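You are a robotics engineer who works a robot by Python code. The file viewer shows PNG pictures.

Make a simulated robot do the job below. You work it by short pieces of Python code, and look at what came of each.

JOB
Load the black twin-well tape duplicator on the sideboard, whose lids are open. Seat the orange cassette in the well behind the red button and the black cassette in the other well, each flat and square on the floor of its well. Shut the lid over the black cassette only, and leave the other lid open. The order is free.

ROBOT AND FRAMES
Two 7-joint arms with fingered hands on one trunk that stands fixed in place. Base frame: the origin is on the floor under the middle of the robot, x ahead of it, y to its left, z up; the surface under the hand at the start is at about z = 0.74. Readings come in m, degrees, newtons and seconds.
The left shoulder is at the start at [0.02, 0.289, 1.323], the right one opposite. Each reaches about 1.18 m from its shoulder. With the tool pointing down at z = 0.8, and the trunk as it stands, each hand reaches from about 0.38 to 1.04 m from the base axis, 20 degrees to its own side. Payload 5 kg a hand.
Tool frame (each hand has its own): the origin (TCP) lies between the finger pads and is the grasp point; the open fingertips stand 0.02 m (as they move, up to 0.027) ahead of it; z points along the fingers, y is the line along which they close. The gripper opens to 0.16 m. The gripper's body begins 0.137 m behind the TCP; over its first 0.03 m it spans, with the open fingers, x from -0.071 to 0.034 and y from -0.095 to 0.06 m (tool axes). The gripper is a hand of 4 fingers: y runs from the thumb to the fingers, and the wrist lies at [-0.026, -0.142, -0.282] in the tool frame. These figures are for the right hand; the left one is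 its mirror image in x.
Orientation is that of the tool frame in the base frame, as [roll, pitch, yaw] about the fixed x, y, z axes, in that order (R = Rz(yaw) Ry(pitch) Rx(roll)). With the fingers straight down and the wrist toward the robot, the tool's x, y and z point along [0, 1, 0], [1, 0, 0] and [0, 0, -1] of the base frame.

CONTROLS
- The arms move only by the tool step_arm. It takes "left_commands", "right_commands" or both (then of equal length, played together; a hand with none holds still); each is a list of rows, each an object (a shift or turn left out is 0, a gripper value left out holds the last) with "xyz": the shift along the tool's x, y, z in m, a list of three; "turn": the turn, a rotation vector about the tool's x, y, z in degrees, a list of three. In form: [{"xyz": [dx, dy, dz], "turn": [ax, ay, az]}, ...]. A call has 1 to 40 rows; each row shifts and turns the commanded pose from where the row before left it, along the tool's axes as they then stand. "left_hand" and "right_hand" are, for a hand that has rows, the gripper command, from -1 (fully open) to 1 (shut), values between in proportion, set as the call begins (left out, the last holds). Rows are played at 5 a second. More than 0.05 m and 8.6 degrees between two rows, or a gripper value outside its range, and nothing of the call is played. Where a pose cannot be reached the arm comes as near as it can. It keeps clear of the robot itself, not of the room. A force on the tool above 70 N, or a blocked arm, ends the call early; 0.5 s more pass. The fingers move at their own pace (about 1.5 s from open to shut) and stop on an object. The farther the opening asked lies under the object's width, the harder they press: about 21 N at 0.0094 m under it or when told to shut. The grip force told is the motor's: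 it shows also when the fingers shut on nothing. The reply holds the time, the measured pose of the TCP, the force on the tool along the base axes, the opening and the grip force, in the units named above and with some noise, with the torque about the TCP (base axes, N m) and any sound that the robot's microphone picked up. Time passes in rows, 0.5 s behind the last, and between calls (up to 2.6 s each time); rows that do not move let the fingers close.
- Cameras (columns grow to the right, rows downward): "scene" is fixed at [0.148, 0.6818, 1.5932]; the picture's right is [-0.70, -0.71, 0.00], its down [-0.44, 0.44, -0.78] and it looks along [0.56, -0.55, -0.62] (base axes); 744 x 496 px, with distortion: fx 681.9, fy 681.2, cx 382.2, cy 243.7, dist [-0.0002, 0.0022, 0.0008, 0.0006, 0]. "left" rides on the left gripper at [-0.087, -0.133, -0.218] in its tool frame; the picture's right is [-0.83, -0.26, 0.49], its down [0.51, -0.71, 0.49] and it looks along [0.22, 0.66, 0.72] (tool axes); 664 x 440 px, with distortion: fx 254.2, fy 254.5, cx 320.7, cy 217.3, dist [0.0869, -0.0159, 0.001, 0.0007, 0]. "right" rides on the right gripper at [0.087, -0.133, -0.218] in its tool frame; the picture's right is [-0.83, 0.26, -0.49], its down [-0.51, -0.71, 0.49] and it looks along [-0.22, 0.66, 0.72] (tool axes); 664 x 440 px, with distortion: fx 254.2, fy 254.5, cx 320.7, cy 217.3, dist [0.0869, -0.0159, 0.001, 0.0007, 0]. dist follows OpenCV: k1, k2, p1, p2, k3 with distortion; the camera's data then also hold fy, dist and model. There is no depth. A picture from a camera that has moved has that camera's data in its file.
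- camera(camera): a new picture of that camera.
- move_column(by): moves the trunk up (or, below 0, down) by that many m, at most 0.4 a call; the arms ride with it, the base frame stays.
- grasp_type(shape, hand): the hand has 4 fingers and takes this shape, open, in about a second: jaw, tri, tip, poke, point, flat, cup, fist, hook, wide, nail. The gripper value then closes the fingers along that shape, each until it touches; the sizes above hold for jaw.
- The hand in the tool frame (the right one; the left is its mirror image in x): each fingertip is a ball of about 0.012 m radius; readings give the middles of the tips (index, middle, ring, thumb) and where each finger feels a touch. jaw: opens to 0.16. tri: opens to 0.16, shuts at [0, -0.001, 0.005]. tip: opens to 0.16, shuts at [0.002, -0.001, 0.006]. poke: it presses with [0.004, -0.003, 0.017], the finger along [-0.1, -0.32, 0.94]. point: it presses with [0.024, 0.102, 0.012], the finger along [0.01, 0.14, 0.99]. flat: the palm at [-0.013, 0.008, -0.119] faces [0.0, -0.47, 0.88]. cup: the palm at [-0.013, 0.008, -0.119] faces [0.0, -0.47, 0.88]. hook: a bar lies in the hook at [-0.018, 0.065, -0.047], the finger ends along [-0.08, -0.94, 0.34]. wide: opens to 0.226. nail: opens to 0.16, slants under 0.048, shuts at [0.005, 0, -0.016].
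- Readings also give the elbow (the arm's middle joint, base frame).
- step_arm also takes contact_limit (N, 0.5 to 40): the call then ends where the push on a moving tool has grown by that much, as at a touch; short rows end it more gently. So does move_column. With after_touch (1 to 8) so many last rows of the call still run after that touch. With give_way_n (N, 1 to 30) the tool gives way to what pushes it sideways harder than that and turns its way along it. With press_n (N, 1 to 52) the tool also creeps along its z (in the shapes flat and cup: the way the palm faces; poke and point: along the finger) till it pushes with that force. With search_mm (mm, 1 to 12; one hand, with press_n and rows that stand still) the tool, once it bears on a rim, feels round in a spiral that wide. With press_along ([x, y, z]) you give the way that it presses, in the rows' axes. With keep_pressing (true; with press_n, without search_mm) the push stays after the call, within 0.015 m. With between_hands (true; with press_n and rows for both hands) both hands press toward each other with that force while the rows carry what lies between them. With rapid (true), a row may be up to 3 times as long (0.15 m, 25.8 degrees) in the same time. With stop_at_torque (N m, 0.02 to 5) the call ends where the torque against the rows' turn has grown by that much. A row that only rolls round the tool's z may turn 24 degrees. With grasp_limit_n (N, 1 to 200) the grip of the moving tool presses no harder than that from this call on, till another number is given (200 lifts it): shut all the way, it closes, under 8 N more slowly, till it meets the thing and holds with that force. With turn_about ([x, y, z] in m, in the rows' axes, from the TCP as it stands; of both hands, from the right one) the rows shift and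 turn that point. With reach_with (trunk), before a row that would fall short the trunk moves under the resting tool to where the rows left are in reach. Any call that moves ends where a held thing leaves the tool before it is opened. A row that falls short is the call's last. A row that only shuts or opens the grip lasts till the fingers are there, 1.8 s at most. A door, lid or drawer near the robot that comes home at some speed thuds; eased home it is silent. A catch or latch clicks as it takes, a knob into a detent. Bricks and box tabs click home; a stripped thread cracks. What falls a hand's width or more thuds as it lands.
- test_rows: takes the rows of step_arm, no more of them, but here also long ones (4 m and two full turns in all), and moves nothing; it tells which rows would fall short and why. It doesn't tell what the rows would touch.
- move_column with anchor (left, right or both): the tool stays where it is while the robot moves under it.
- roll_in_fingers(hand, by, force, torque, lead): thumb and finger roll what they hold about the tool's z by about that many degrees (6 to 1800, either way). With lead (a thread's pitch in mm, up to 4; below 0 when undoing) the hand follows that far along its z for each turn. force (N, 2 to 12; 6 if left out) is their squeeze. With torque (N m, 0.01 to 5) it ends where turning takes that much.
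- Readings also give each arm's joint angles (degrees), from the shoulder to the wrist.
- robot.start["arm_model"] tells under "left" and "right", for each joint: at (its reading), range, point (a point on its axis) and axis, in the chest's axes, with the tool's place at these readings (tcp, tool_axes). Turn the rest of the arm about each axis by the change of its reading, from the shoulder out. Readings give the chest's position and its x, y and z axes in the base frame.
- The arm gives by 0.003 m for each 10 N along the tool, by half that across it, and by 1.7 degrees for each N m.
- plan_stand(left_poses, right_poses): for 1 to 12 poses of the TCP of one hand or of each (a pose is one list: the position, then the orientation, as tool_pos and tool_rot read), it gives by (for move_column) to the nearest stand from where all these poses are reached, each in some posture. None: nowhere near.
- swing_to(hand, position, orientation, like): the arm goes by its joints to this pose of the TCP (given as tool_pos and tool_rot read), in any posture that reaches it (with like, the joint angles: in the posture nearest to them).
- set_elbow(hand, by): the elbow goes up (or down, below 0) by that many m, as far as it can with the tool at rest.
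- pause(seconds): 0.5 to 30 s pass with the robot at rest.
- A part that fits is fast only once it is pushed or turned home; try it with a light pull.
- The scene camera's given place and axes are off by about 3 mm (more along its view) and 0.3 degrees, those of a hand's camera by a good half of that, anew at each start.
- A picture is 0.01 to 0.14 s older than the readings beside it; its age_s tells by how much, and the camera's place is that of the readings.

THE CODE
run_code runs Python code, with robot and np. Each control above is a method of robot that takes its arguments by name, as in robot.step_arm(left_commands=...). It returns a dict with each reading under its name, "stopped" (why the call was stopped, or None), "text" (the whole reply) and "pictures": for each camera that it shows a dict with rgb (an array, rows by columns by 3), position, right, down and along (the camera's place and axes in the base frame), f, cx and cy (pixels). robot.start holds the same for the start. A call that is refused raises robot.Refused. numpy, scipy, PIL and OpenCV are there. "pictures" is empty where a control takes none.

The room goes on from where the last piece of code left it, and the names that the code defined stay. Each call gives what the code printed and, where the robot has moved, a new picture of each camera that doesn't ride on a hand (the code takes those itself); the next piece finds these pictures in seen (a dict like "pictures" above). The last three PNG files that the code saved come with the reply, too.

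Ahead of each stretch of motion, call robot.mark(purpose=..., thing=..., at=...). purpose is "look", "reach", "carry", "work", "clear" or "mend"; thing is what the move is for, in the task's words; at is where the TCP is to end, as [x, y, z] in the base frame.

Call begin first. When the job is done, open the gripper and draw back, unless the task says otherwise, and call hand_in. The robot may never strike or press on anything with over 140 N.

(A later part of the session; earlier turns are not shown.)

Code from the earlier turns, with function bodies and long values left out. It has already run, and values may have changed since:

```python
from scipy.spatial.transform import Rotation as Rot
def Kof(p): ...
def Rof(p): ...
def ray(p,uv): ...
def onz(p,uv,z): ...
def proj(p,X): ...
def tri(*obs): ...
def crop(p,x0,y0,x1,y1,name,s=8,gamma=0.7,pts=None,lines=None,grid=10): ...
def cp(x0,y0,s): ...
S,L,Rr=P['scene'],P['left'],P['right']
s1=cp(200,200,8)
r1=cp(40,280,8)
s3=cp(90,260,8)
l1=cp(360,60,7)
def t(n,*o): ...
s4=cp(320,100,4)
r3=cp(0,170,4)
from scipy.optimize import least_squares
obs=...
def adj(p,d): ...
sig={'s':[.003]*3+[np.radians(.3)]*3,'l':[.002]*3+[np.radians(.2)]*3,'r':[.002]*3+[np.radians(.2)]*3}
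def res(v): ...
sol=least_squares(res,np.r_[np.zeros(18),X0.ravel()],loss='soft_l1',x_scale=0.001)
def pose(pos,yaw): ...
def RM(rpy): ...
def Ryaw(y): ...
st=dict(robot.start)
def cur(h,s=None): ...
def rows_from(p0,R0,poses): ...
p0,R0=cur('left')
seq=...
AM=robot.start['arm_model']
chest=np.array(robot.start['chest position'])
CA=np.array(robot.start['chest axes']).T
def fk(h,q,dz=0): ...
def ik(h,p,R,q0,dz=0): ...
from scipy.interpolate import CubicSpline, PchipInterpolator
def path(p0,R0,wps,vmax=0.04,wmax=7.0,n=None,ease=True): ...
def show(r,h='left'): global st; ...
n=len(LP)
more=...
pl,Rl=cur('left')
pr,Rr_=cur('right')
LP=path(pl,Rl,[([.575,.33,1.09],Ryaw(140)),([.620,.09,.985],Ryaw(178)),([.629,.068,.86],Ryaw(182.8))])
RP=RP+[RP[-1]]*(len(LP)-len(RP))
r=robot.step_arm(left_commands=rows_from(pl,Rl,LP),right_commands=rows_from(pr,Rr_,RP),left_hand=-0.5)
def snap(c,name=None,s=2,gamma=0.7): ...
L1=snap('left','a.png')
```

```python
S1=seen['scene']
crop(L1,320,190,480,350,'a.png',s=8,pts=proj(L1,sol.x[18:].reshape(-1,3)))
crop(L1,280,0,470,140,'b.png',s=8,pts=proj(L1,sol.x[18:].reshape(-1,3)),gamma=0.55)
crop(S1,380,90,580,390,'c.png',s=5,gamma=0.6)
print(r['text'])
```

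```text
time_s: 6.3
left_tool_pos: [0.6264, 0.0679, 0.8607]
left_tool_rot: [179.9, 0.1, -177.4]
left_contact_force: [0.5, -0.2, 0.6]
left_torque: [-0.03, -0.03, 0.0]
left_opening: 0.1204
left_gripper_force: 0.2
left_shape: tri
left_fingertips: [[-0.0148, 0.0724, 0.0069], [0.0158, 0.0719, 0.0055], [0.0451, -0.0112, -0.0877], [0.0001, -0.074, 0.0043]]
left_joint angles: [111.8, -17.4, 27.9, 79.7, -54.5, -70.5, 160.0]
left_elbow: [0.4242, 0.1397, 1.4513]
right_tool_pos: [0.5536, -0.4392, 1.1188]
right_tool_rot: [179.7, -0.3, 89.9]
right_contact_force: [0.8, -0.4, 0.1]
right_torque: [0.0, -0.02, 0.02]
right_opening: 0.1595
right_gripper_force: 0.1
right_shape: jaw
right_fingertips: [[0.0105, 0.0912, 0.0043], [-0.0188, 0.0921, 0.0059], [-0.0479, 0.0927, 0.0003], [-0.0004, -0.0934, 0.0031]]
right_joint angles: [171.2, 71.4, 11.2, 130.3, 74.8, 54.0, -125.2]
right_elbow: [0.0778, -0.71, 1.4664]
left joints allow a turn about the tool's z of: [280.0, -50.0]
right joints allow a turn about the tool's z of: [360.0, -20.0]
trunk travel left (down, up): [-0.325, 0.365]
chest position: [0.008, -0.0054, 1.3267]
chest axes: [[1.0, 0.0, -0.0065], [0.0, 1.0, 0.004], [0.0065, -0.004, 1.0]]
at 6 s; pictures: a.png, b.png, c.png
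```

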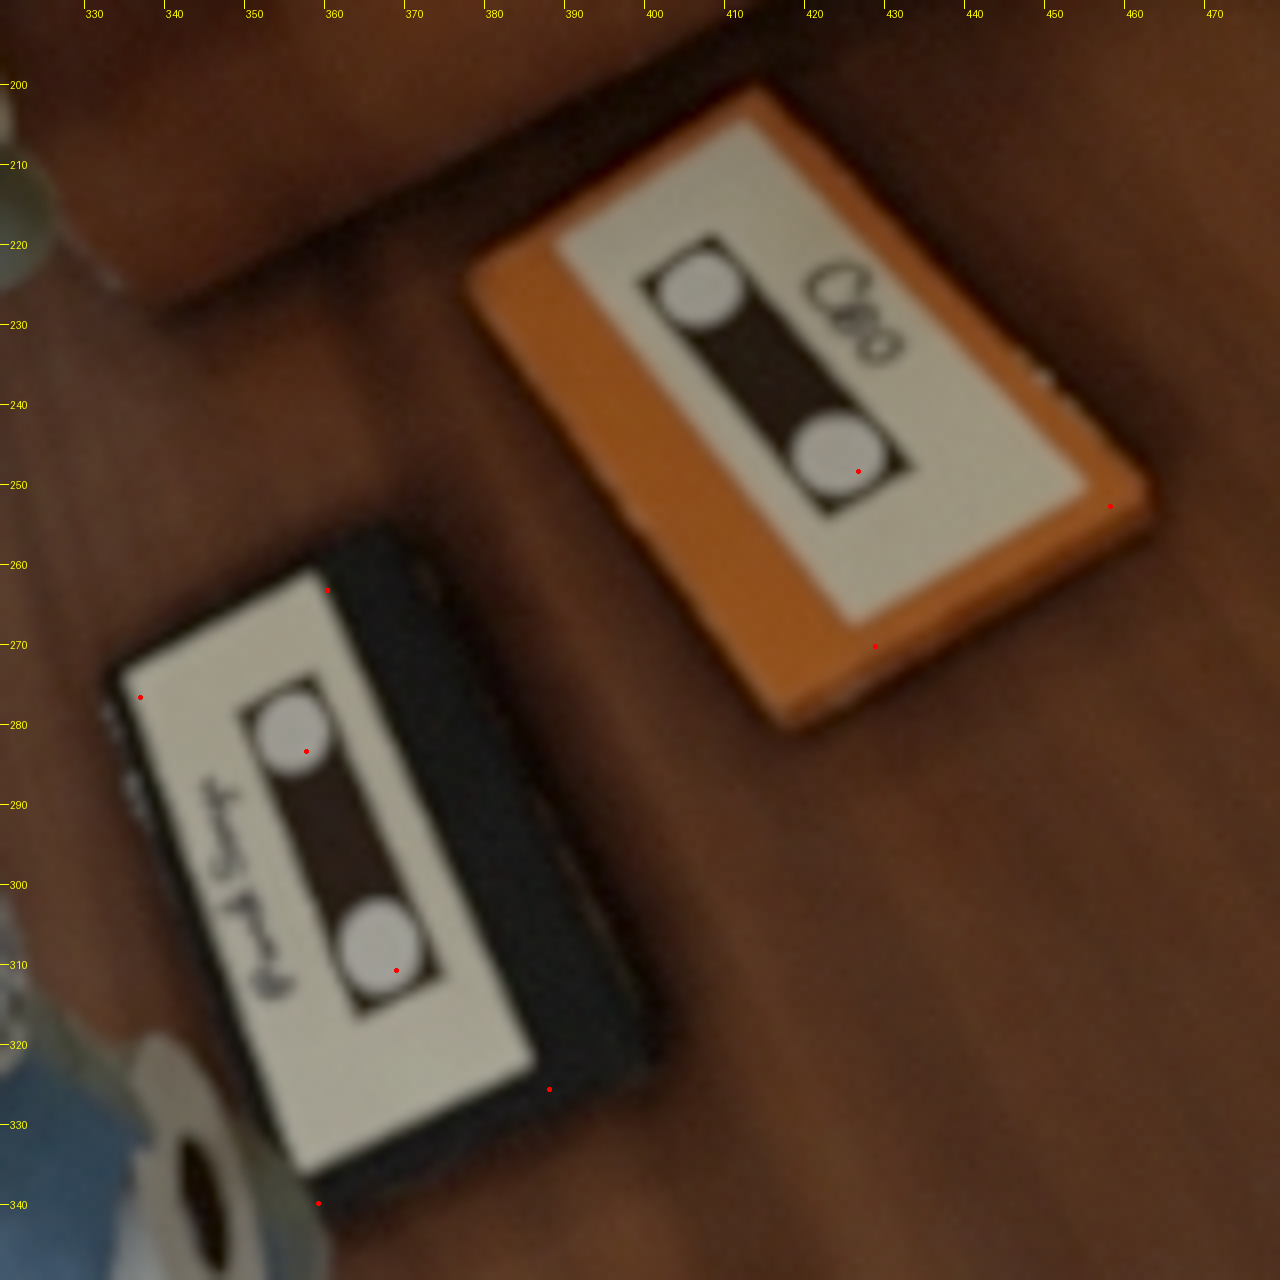

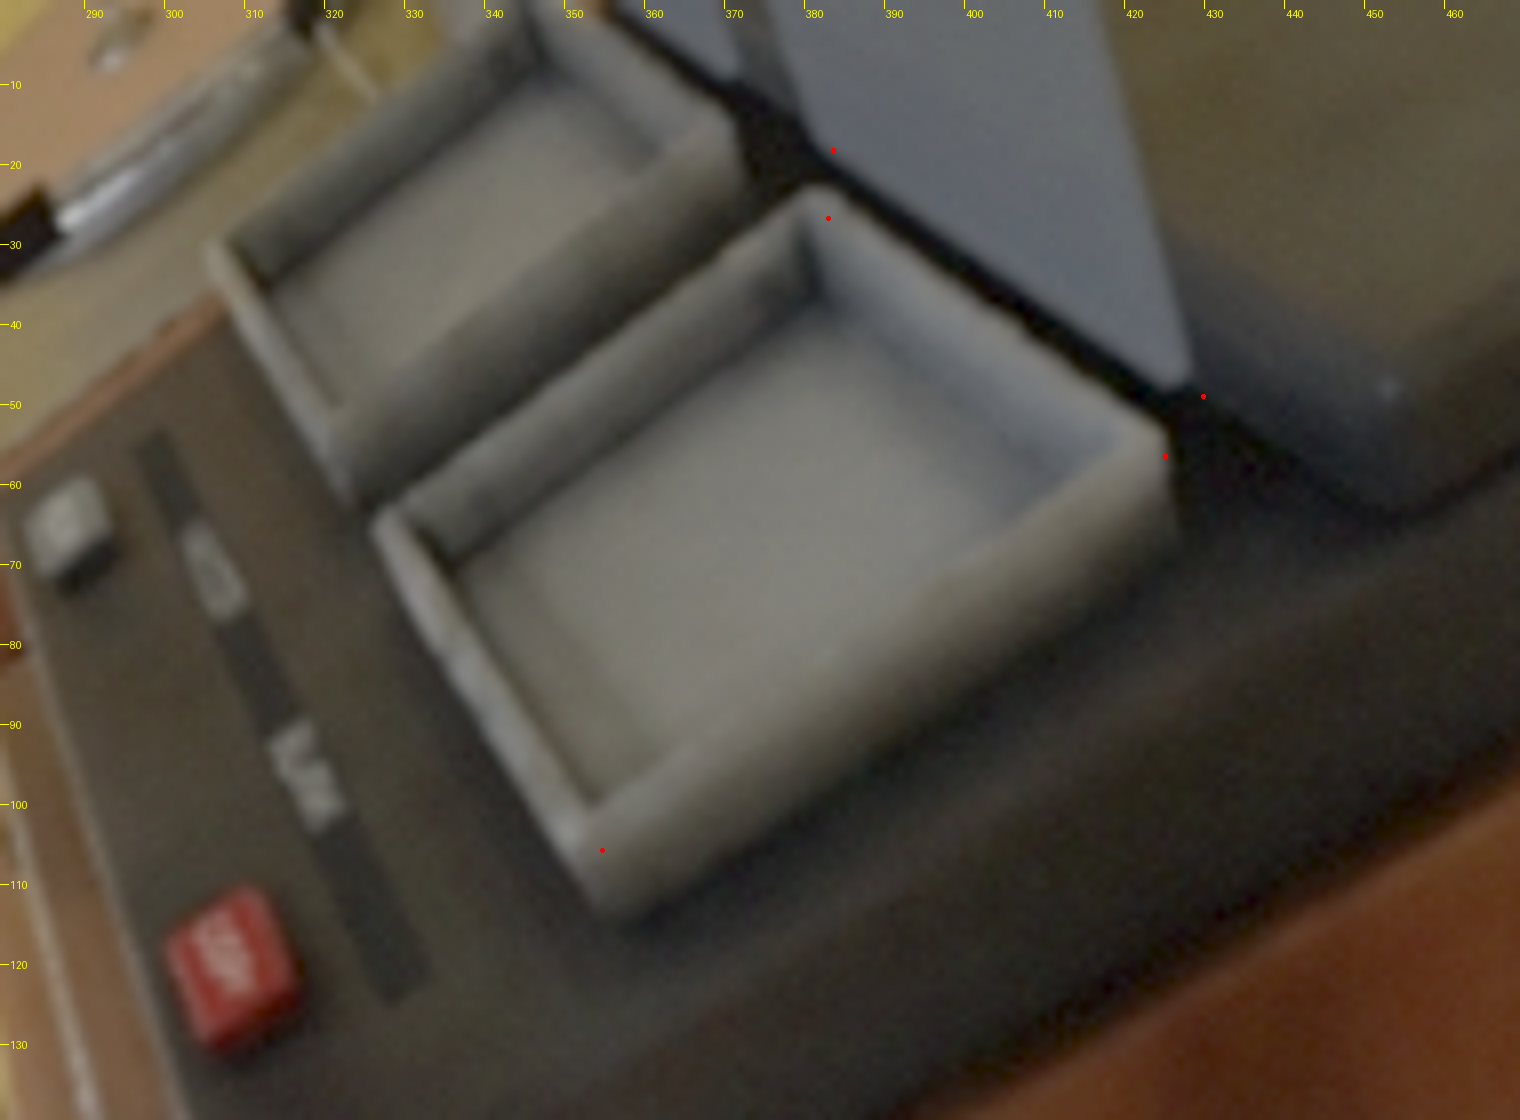

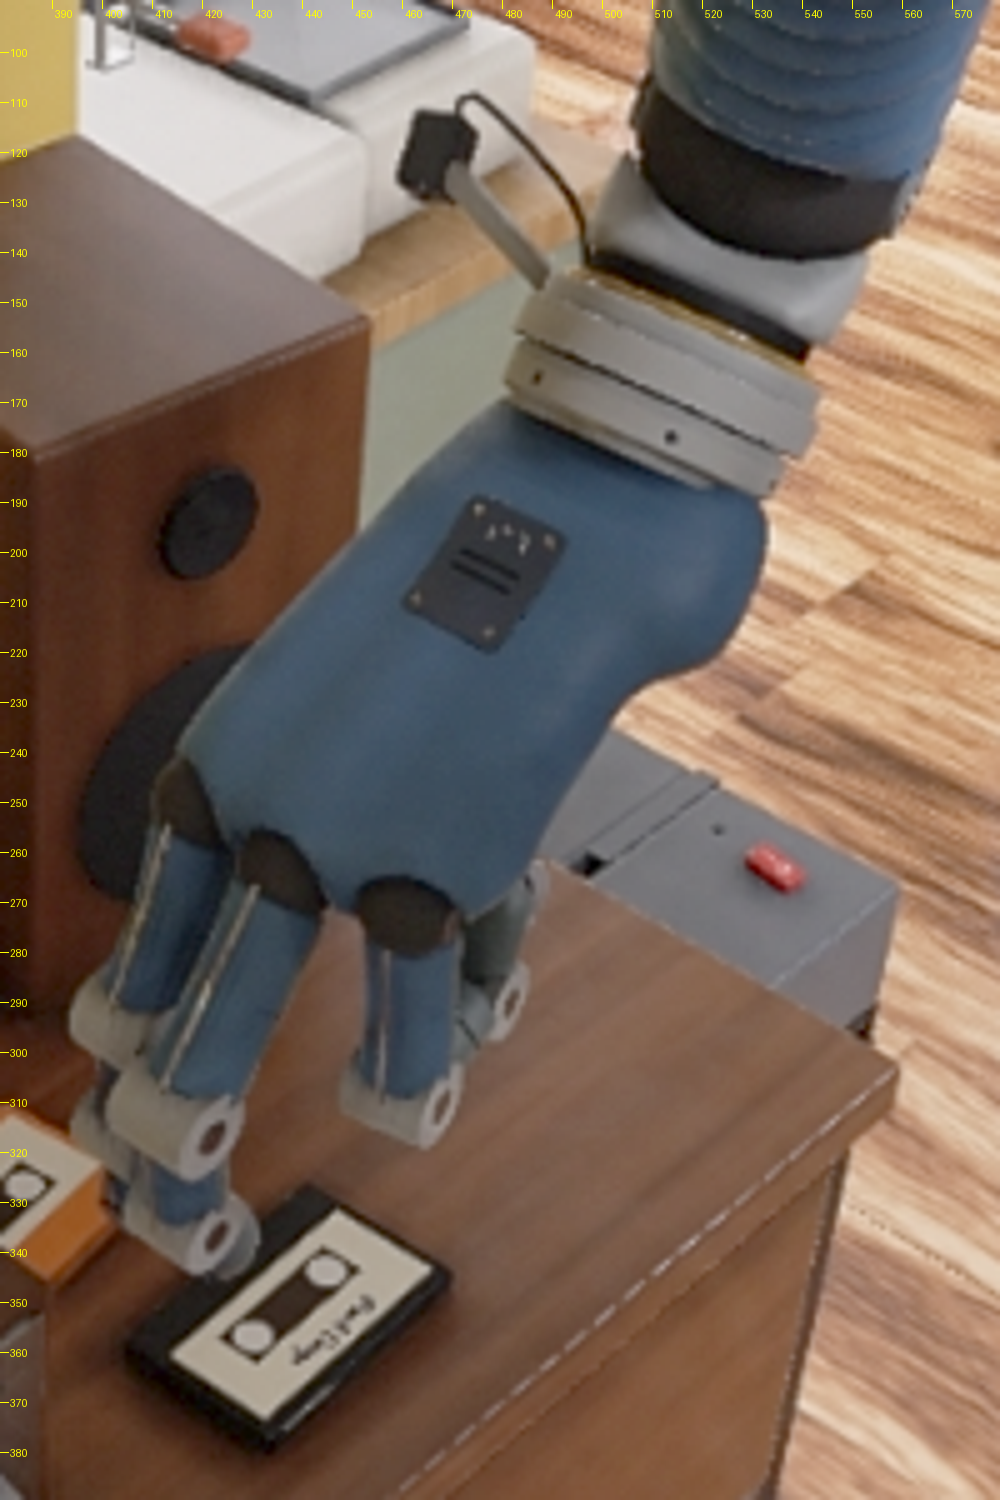

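```python
a1=cp(320,190,8);b1=cp(280,0,8)
views={'s':(S,'s'),'l':(L,'l'),'r':(Rr,'r'),'l1':(L1,'l')}
add={'bl_fl':a1(314,567),'bl_fr':a1(537,1063),'bl_nr':a1(301,1176),'bl_nl':a1(118,677),'b_hubL':a1(292,733),'b_hubR':a1(380,944),
'ol_fr':a1(1091,488),'ol_nr':a1(854,628),'o_hubR':a1(837,454),'Rw_BR':b1(1145,432),'Rw_FR':b1(577,832),'Rw_BL':b1(818,198),'Rlid_BR':b1(1185,388)}
for n,uv in add.items(): obs[n]=[o for o in obs[n] if o[0]!='l1']+[('l1',uv)]
obs['ol_fl']=[('r',r1(586,125)),('l1',a1(743,116))]
obs['ol_nl']=[('r',r1(459,316)),('l1',a1(551,243))]
obs['o_hubL']=[('r',r1(642,273)),('l1',a1(701,289))]
obs['Rw_FL']=[('s',s1(465,1072)),('l',l1(841,780)),('l1',b1(388,522))]
obs['Lw_FL']=[('s',s3(455,1150)),('l',l1(285,1082)),('l1',b1(218,252))]
obs['Lw_FR']=[('s',s3(1102,742)),('l',l1(668,872)),('l1',b1(330,432))]
obs['Lw_BR']=[('s',s3(830,490)),('l',l1(508,712)),('l1',b1(718,120))]
obs['copy']=[('s',s1(1012,1068)),('l',l1(1313,768)),('l1',b1(222,955))]
obs['spkFL']=[('s',s4(268,325)),('r',r3(925,348))]
def adjc(p,d):  # error in the camera's own axes
    R=Rof(p);q=dict(p);q['position']=np.array(p['position'])+R@d[:3]
    q['right'],q['down'],q['along']=(R@Rot.from_rotvec(d[3:]).as_matrix()).T;return q
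def BA():
    global XX,VA,mount
    names=list(obs);vn=list(views);nv=len(vn)
    X0=np.array([tri(*[(views[c][0],uv) for c,uv in obs[n]])[0] for n in names])
    sp=np.array([.0004]*3+[np.radians(.08)]*3)
    def cams_(v): return {c:adjc(views[c][0],v[6*'slr'.index(views[c][1]):][:6]+v[18+6*i:24+6*i]*(views[c][1]!='s')) for i,c in enumerate(vn)}
    def res(v):
        cs=cams_(v);X=v[18+6*nv:].reshape(-1,3);o=[]
        for c in vn:
            idx=[(k,uv) for k,n in enumerate(names) for cc,uv in obs[n] if cc==c]
            o+=list(((proj(cs[c],X[[k for k,_ in idx]])-np.array([uv for _,uv in idx]))/0.6).ravel())
        for i,c in enumerate('slr'): o+=list(v[6*i:6*i+6]/sig[c])
        for i in range(nv): o+=list(v[18+6*i:24+6*i]/sp)
        return np.array(o)
    s=least_squares(res,np.r_[np.zeros(18+6*nv),X0.ravel()],loss='soft_l1',x_scale=0.001)
    XX=dict(zip(names,s.x[18+6*nv:].reshape(-1,3)));VA=cams_(s.x);mount=dict(zip('slr',s.x[:18].reshape(3,6)))
    print('cost',s.cost);print(s.x[:18+6*nv].reshape(-1,6))
    for n in names: print(n,XX[n])
BA()
for q in [(758,82),(1152,490),(785,722),(463,280)]: print('orange',onz(VA['l1'],a1(*q),XX['o_hubR'][2]))
for q in [(378,522),(660,1035),(103,672)]: print('black',onz(VA['l1'],a1(*q),XX['b_hubR'][2]))
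```

```text
cost 13.706903954198069
[[ 0.0005  0.      0.0022  0.0009  0.0014  0.0016]
 [-0.0004 -0.0002 -0.0006  0.0006  0.0014 -0.0015]
 [-0.0019 -0.0011 -0.      0.0015 -0.0012  0.0007]
 [ 0.     -0.      0.     -0.      0.      0.    ]
 [-0.0001 -0.0001 -0.0001  0.0009  0.0002 -0.0004]
 [-0.0001 -0.     -0.      0.0002 -0.0002  0.0001]
 [ 0.      0.0001  0.0001 -0.0008  0.      0.0002]]
bl_fl [0.645  0.1184 0.7559]
bl_fr [0.6498 0.0294 0.7562]
bl_nr [0.6094 0.0273 0.7555]
bl_nl [0.6048 0.1155 0.756 ]
b_hubL [0.6314 0.0923 0.7558]
b_hubR [0.6336 0.0536 0.7565]
ol_fr [0.7604 0.0755 0.7558]
ol_nr [0.7212 0.0702 0.7555]
o_hubR [0.7325 0.0969 0.7561]
Rw_BR [0.8212 0.2192 0.9117]
Rw_FR [0.7377 0.2188 0.9106]
Rw_BL [0.8216 0.3398 0.9099]
Rlid_TR [0.819  0.2173 1.0118]
Rlid_BR [0.826  0.2169 0.9154]
Rlid_BL [0.8252 0.342  0.9167]
spkFL [0.7959 0.0294 0.9924]
spkBL [0.9582 0.0072 0.9932]
spkBR [ 0.9373 -0.1348  0.9925]
dupBR [0.8968 0.1967 0.9116]
redbtn [ 0.7972 -0.4883  0.5139]
ol_fl [0.7487 0.164  0.755 ]
ol_nl [0.7089 0.1565 0.7577]
o_hubL [0.7273 0.1354 0.7552]
Rw_FL [0.7382 0.3389 0.9108]
Lw_FL [0.7392 0.5078 0.9098]
Lw_FR [0.7387 0.3878 0.9104]
Lw_BR [0.8218 0.3879 0.9111]
copy [0.6801 0.2651 0.9015]
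orange [0.7539 0.1684 0.7561]
orange [0.7669 0.0714 0.7561]
orange [0.7053 0.0608 0.7561]
orange [0.6915 0.159  0.7561]
black [0.6594 0.1209 0.7565]
black [0.6688 0.0267 0.7565]
black [0.6014 0.118  0.7565]
at 6 s; pictures: none, as the robot has not moved
```

```python
def go(wps,h='left',vmax=0.04,wmax=7.0,n=None,ease=True,hold=0,quiet=False,**kw):
    p,R=cur(h);ps=path(p,R,wps,vmax,wmax,n,ease);rows=rows_from(p,R,ps)+[{}]*hold
    r=robot.step_arm(**{h+'_commands':rows},**kw)
    global st
    if quiet: st=r;print(r['stopped'],r[h+'_tool_pos'],r[h+'_tool_rot'],r[h+'_contact_force'])
    else: show(r,h)
    return r
def gv(w): return 1-2*w/0.16
TILT=Rot.from_rotvec([0.7,0,0],degrees=True)   # about tool x: fingers side up/down
print((Ryaw(182.9)*TILT).apply([0,-0.07,0]),(Ryaw(182.9)*TILT.inv()).apply([0,-0.07,0]))
TILT=Rot.from_rotvec([-0.7,0,0],degrees=True)
Rg=Ryaw(182.9)*TILT
assert Rg.apply([0,-0.07,0])[2]<0
go([([.6305,.0735,.80],Rg),([.6305,.0735,.778],Rg)],vmax=0.025,left_hand=gv(0.114),quiet=True)
L2=snap('left');crop(L2,250,150,500,400,'a.png',s=5)
print(st['left_fingertips'],st['left_opening'])
```

```text
[ 0.0035 -0.0699  0.0009] [ 0.0035 -0.0699 -0.0009]
None [0.6294, 0.0701, 0.776] [179.3, -0.3, -176.7] [-0.5, 0.0, 0.4]
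[[-0.0143, 0.0701, 0.0065], [0.0146, 0.0694, 0.0056], [0.0451, -0.0112, -0.0877], [0.0003, -0.0702, 0.0048]] 0.1168
at 8 s; pictures: scene, a.png
```

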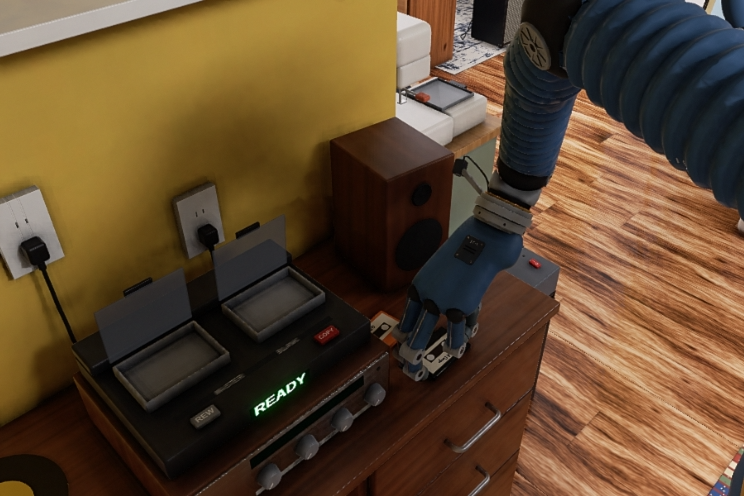

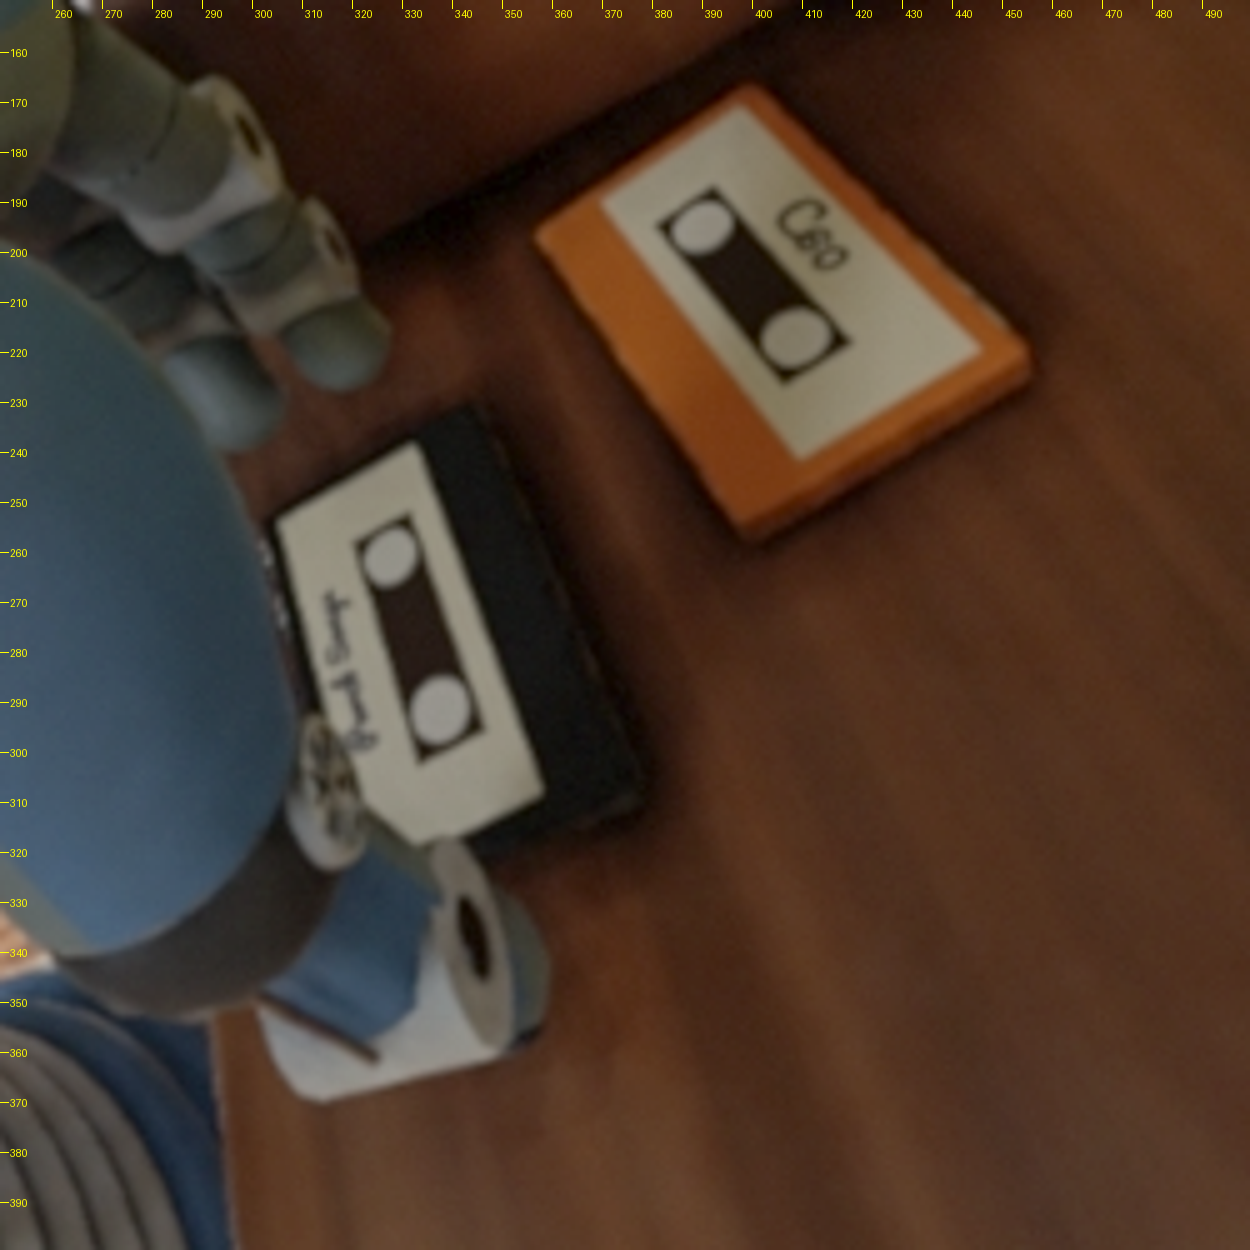

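```python
rr=robot.camera(camera='left');print(rr['text']);print(rr.keys())
a2=cp(250,150,5)
views['l2']=(L2,'l')
for n,q in {'bl_fl':(414,440),'bl_fr':(546,791),'bl_nl':(275,520),'b_hubL':(390,557),'b_hubR':(440,710),'ol_fl':(738,105),'ol_fr':(983,348),'ol_nr':(801,462),'ol_nl':(599,203),'o_hubL':(703,226),'o_hubR':(795,337)}.items(): obs[n].append(('l2',a2(*q)))
BA()
```

```text
taken
dict_keys(['stopped', 'text', 'taken', 'pictures'])
cost 15.466461156741584
[[ 0.0006  0.0001  0.0016  0.0005  0.0015  0.0013]
 [-0.0006  0.     -0.0007  0.0002  0.0017 -0.0012]
 [-0.0018 -0.0008  0.0001  0.0013 -0.0012  0.0003]
 [ 0.      0.      0.     -0.     -0.     -0.    ]
 [-0.0001 -0.0001 -0.0001  0.0008  0.0001 -0.0005]
 [-0.0001 -0.      0.      0.0002 -0.0002  0.0001]
 [ 0.0002  0.0002  0.0001 -0.0016  0.0004  0.0002]
 [-0.0001 -0.0001 -0.      0.0004 -0.0002  0.0001]]
bl_fl [0.6448 0.1181 0.7548]
bl_fr [0.6498 0.0291 0.7549]
bl_nr [0.6091 0.0269 0.7545]
bl_nl [0.6045 0.1153 0.7553]
b_hubL [0.6311 0.0919 0.7546]
b_hubR [0.6334 0.0531 0.7551]
ol_fr [0.7604 0.0752 0.7549]
ol_nr [0.7211 0.0698 0.7543]
o_hubR [0.7323 0.0965 0.7548]
Rw_BR [0.8212 0.2191 0.911 ]
Rw_FR [0.7376 0.2187 0.9099]
Rw_BL [0.8216 0.3398 0.909 ]
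Rlid_TR [0.819  0.2172 1.0111]
Rlid_BR [0.826  0.2168 0.9147]
Rlid_BL [0.8252 0.342  0.9159]
spkFL [0.7959 0.029  0.9916]
spkBL [0.9585 0.0068 0.9923]
spkBR [ 0.9377 -0.1355  0.9916]
dupBR [0.8969 0.1966 0.9107]
redbtn [ 0.7975 -0.49    0.5118]
ol_fl [0.7483 0.1637 0.754 ]
ol_nl [0.7088 0.1566 0.7554]
o_hubL [0.7272 0.1352 0.7541]
Rw_FL [0.7381 0.3389 0.91  ]
Lw_FL [0.7392 0.5079 0.9088]
Lw_FR [0.7386 0.3879 0.9095]
Lw_BR [0.8218 0.388  0.9102]
copy [0.68   0.265  0.9007]
at 8 s; pictures: none, as the robot has not moved
```

```python
r=go([([.6300,.0725,.768],Rg),([.6300,.0725,.754],Rg)],vmax=0.003,ease=False,contact_limit=2.5)
print(r['text'])
```

```text
stopped: stopped in row 8 (left hand): the force on the tool changed by as much as was asked; the commanded pose now lies on the row's line, as far along as the tool got t 9.9
  tool_pos [0.6326, 0.0749, 0.7607]
  tool_rot [179.3, 0.4, -177.3]
  contact_force [0.0, 0.0, 0.0]
  torque [-0.01, 0.02, -0.01]
  opening 0.1169
  gripper_force 0.2
  fingertips [[-0.0143, 0.0701, 0.0065], [0.016, 0.0687, 0.0054], [0.0451, -0.0112, -0.0877], [0.0003, -0.0702, 0.0048]]
  joint angles [99.0, -17.6, 25.8, 70.9, -61.1, -70.2, 162.4]
  ["left joints allow a turn about the tool's z of: [110.0, -50.0]", "stopped in row 8 (left hand): the force on the tool changed by as much as was asked; the commanded pose now lies on the row's line, as far along as the tool got"]
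time_s: 9.9
left_tool_pos: [0.6326, 0.0749, 0.7607]
left_tool_rot: [179.3, 0.4, -177.3]
left_contact_force: [0.0, 0.0, 0.0]
left_torque: [-0.01, 0.02, -0.01]
left_opening: 0.1169
left_gripper_force: 0.2
left_shape: tri
left_fingertips: [[-0.0143, 0.0701, 0.0065], [0.016, 0.0687, 0.0054], [0.0451, -0.0112, -0.0877], [0.0003, -0.0702, 0.0048]]
left_joint angles: [99.0, -17.6, 25.8, 70.9, -61.1, -70.2, 162.4]
left_elbow: [0.4418, 0.1389, 1.3618]
right_tool_pos: [0.554, -0.4406, 1.1209]
right_tool_rot: [179.8, -0.4, 90.0]
right_contact_force: [0.0, 0.1, -0.4]
right_torque: [0.0, -0.03, 0.0]
right_opening: 0.1595
right_gripper_force: 0.1
right_shape: jaw
right_fingertips: [[0.0105, 0.0912, 0.0043], [-0.0188, 0.0921, 0.0059], [-0.0479, 0.0927, 0.0003], [-0.0004, -0.0934, 0.0031]]
right_joint angles: [170.6, 71.9, 11.8, 130.3, 74.6, 54.4, -125.3]
right_elbow: [0.0784, -0.7128, 1.4612]
left joints allow a turn about the tool's z of: [110.0, -50.0]
trunk travel left (down, up): [-0.327, 0.363]
chest position: [0.0078, -0.005, 1.3296]
chest axes: [[1.0, 0.0, -0.0067], [0.0, 1.0, 0.004], [0.0067, -0.004, 1.0]]
stopped in row 8 (left hand): the force on the tool changed by as much as was asked; the commanded pose now lies on the row's line, as far along as the tool got
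at 10 s; pictures: scene
```

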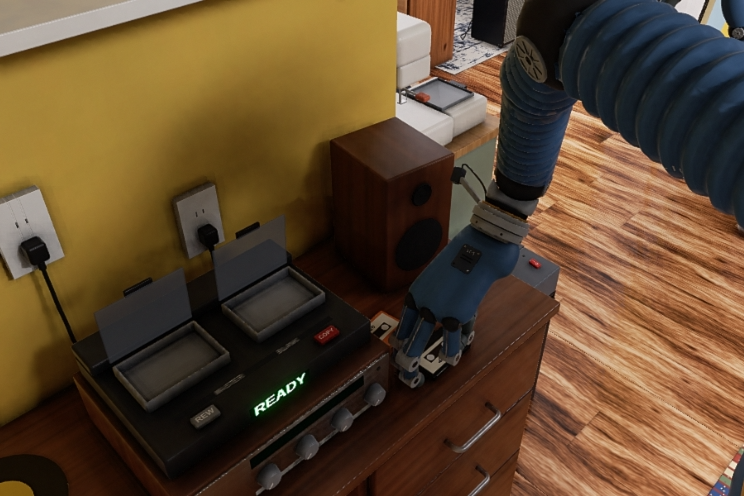

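```python
r=robot.step_arm(left_commands=[{'xyz':[0,-0.001,0.0007]}]+[{}]*4,left_hand=1,grasp_limit_n=10);show(r)
print([l for l in r['text'].split('\n') if 'touch' in l or 'feel' in l])
L3=snap('left');crop(L3,250,150,500,400,'a.png',s=5)
```

```text
stopped: None t 11.4
  tool_pos [0.6315, 0.0735, 0.7604]
  tool_rot [179.4, 0.5, -177.3]
  contact_force [0.5, 0.3, 1.8]
  torque [-0.11, 0.01, -0.01]
  opening 0.0981
  gripper_force 3.1
  fingertips [[-0.0148, 0.0557, 0.0071], [0.0159, 0.0564, 0.0056], [0.0451, -0.0112, -0.0877], [0.0004, -0.0671, 0.0048]]
  joint angles [99.0, -17.7, 25.8, 70.9, -61.0, -70.1, 162.5]
  ['left_touch: [[-0.0153, 0.045, 0.0106], -, -, [-0.0025, -0.0699, 0.0159]]', "left joints allow a turn about the tool's z of: [110.0, -50.0]"]
['left_touch: [[-0.0153, 0.045, 0.0106], -, -, [-0.0025, -0.0699, 0.0159]]']
at 11 s; pictures: scene, a.png
```

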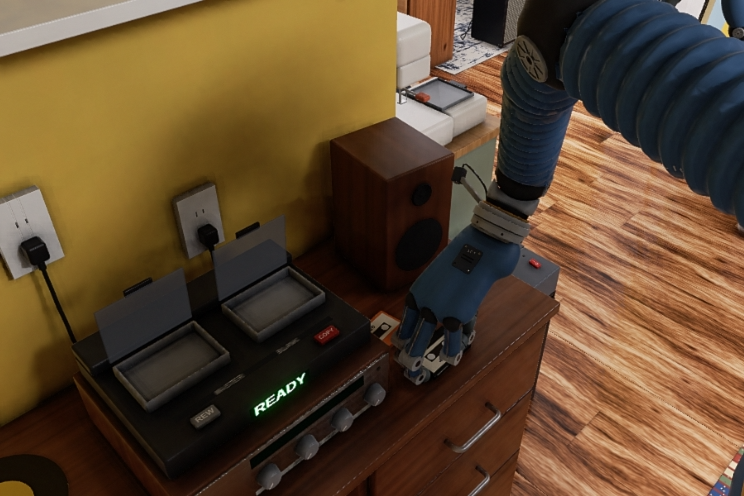

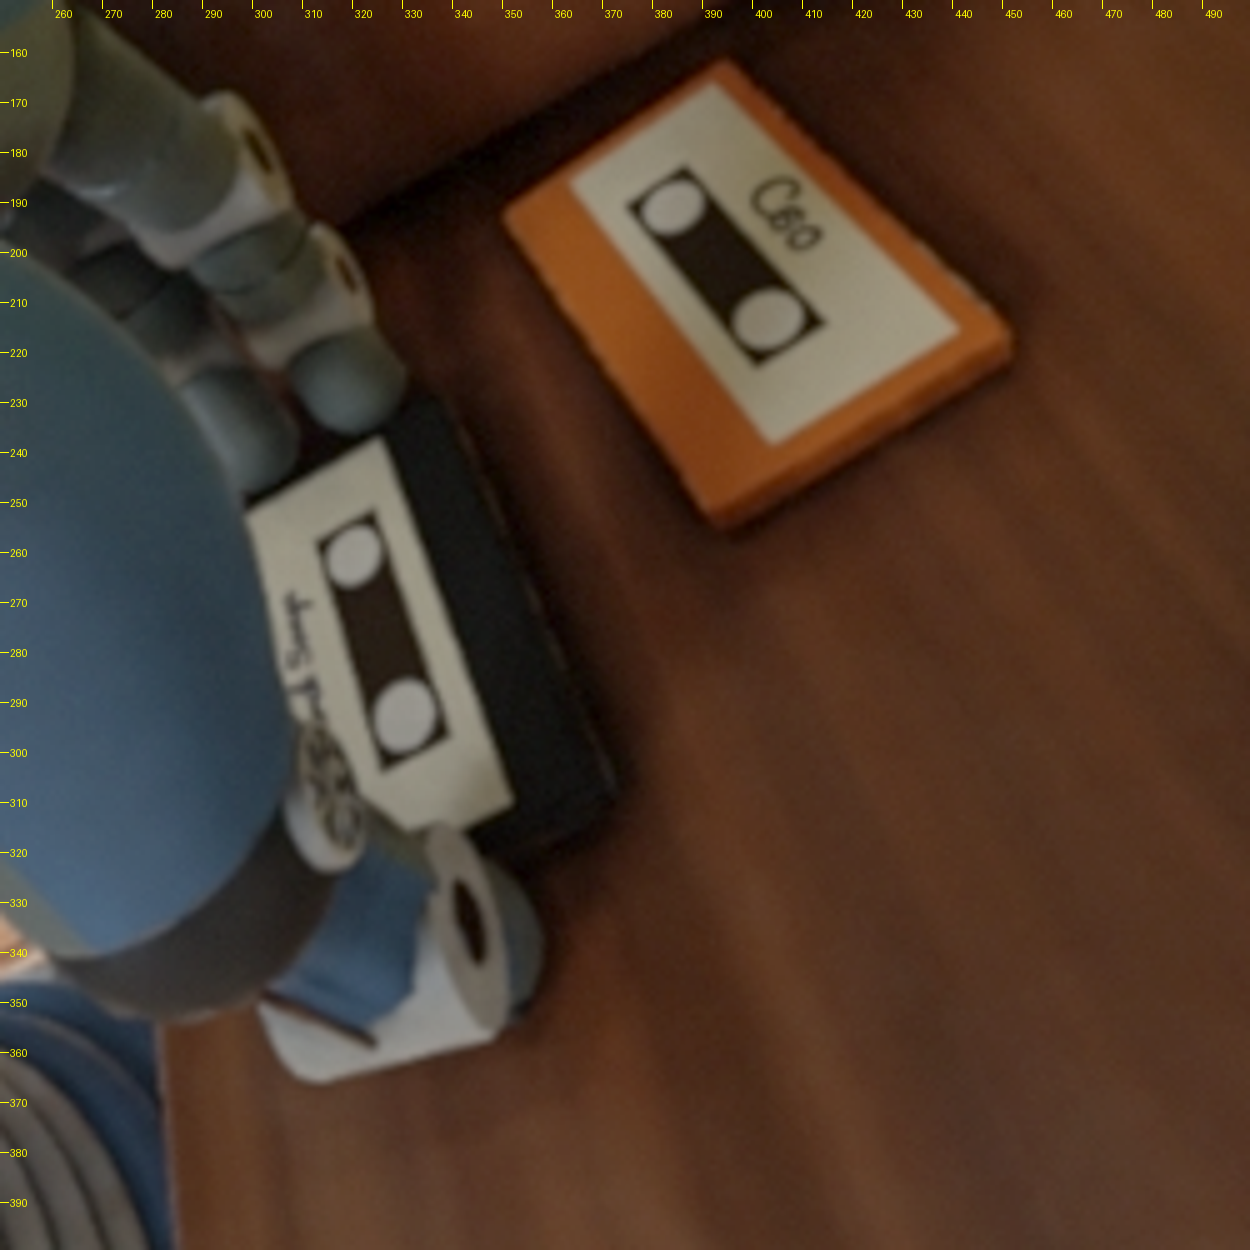

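```python
r=robot.pause(seconds=0.5);show(r)
crop(seen['scene'],370,290,490,400,'a.png',s=9,gamma=0.55)
```

```text
stopped: None t 11.9
  tool_pos [0.6318, 0.0721, 0.7613]
  tool_rot [179.4, 0.5, -177.3]
  contact_force [0.9, -1.2, 0.6]
  torque [-0.16, -0.04, 0.03]
  opening 0.0935
  gripper_force 10.3
  fingertips [[-0.0144, 0.0544, 0.0056], [0.0161, 0.0546, 0.0061], [0.045, -0.0111, -0.0914], [0.0004, -0.0647, 0.0056]]
  joint angles [99.0, -17.7, 25.9, 70.8, -61.0, -70.1, 162.5]
  ['left_touch: [[-0.0148, 0.0466, 0.0097], [0.0146, 0.0454, 0.0096], -, [-0.002, -0.0592, 0.0118]]']
at 12 s; pictures: scene, a.png
```

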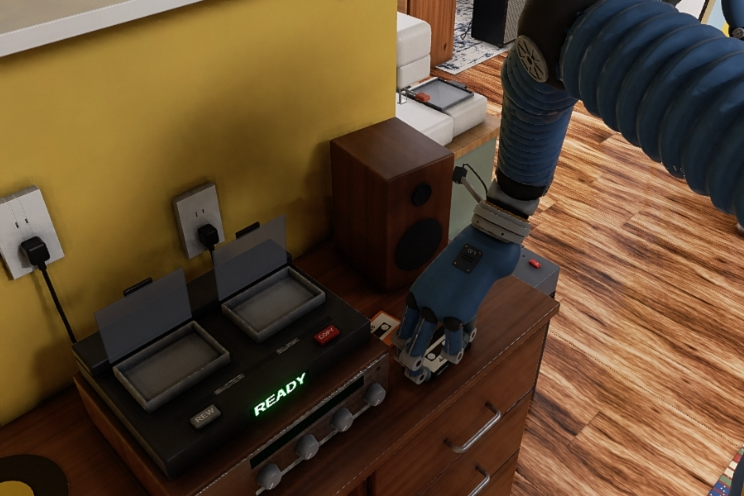

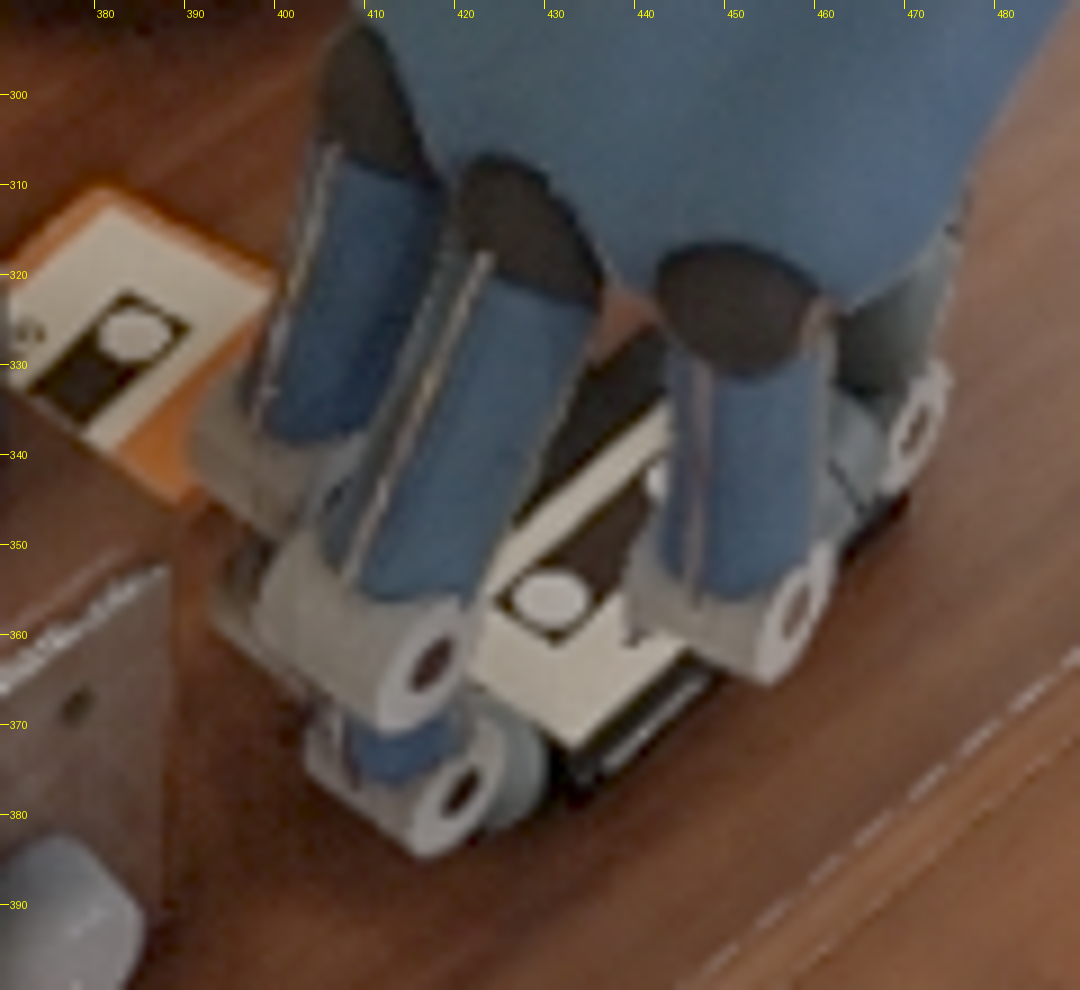

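```python
robot.mark(purpose='carry',thing='black cassette',at=[0.779,0.452,0.929])
p,R=cur('left')
rows=rows_from(p,R,[(p+[0,0,z],R) for z in [.003,.008,.016,.026,.036]])
r=robot.step_arm(left_commands=rows);show(r)
L4=snap('left');crop(L4,250,150,500,400,'a.png',s=5)
crop(robot.camera(camera='scene')['pictures']['scene'],370,280,500,400,'b.png',s=8,gamma=0.55)
```

```text
stopped: None t 13.3
  tool_pos [0.6311, 0.0728, 0.7971]
  tool_rot [179.3, 0.5, -177.3]
  contact_force [0.0, 0.6, 0.5]
  torque [-0.01, -0.01, 0.01]
  opening 0.0929
  gripper_force 9.7
  fingertips [[-0.0146, 0.0558, 0.0067], [0.0152, 0.0556, 0.0067], [0.045, -0.007, -0.1039], [0.0004, -0.0647, 0.0056]]
  joint angles [103.5, -17.5, 26.8, 74.3, -59.2, -70.6, 162.1]
  ['left_touch: [[-0.0154, 0.0461, 0.0109], [0.0156, 0.0465, 0.0095], -, [0.0003, -0.054, 0.0091]]', "left joints allow a turn about the tool's z of: [110.0, -50.0]"]
at 13 s; pictures: scene, a.png, b.png
```

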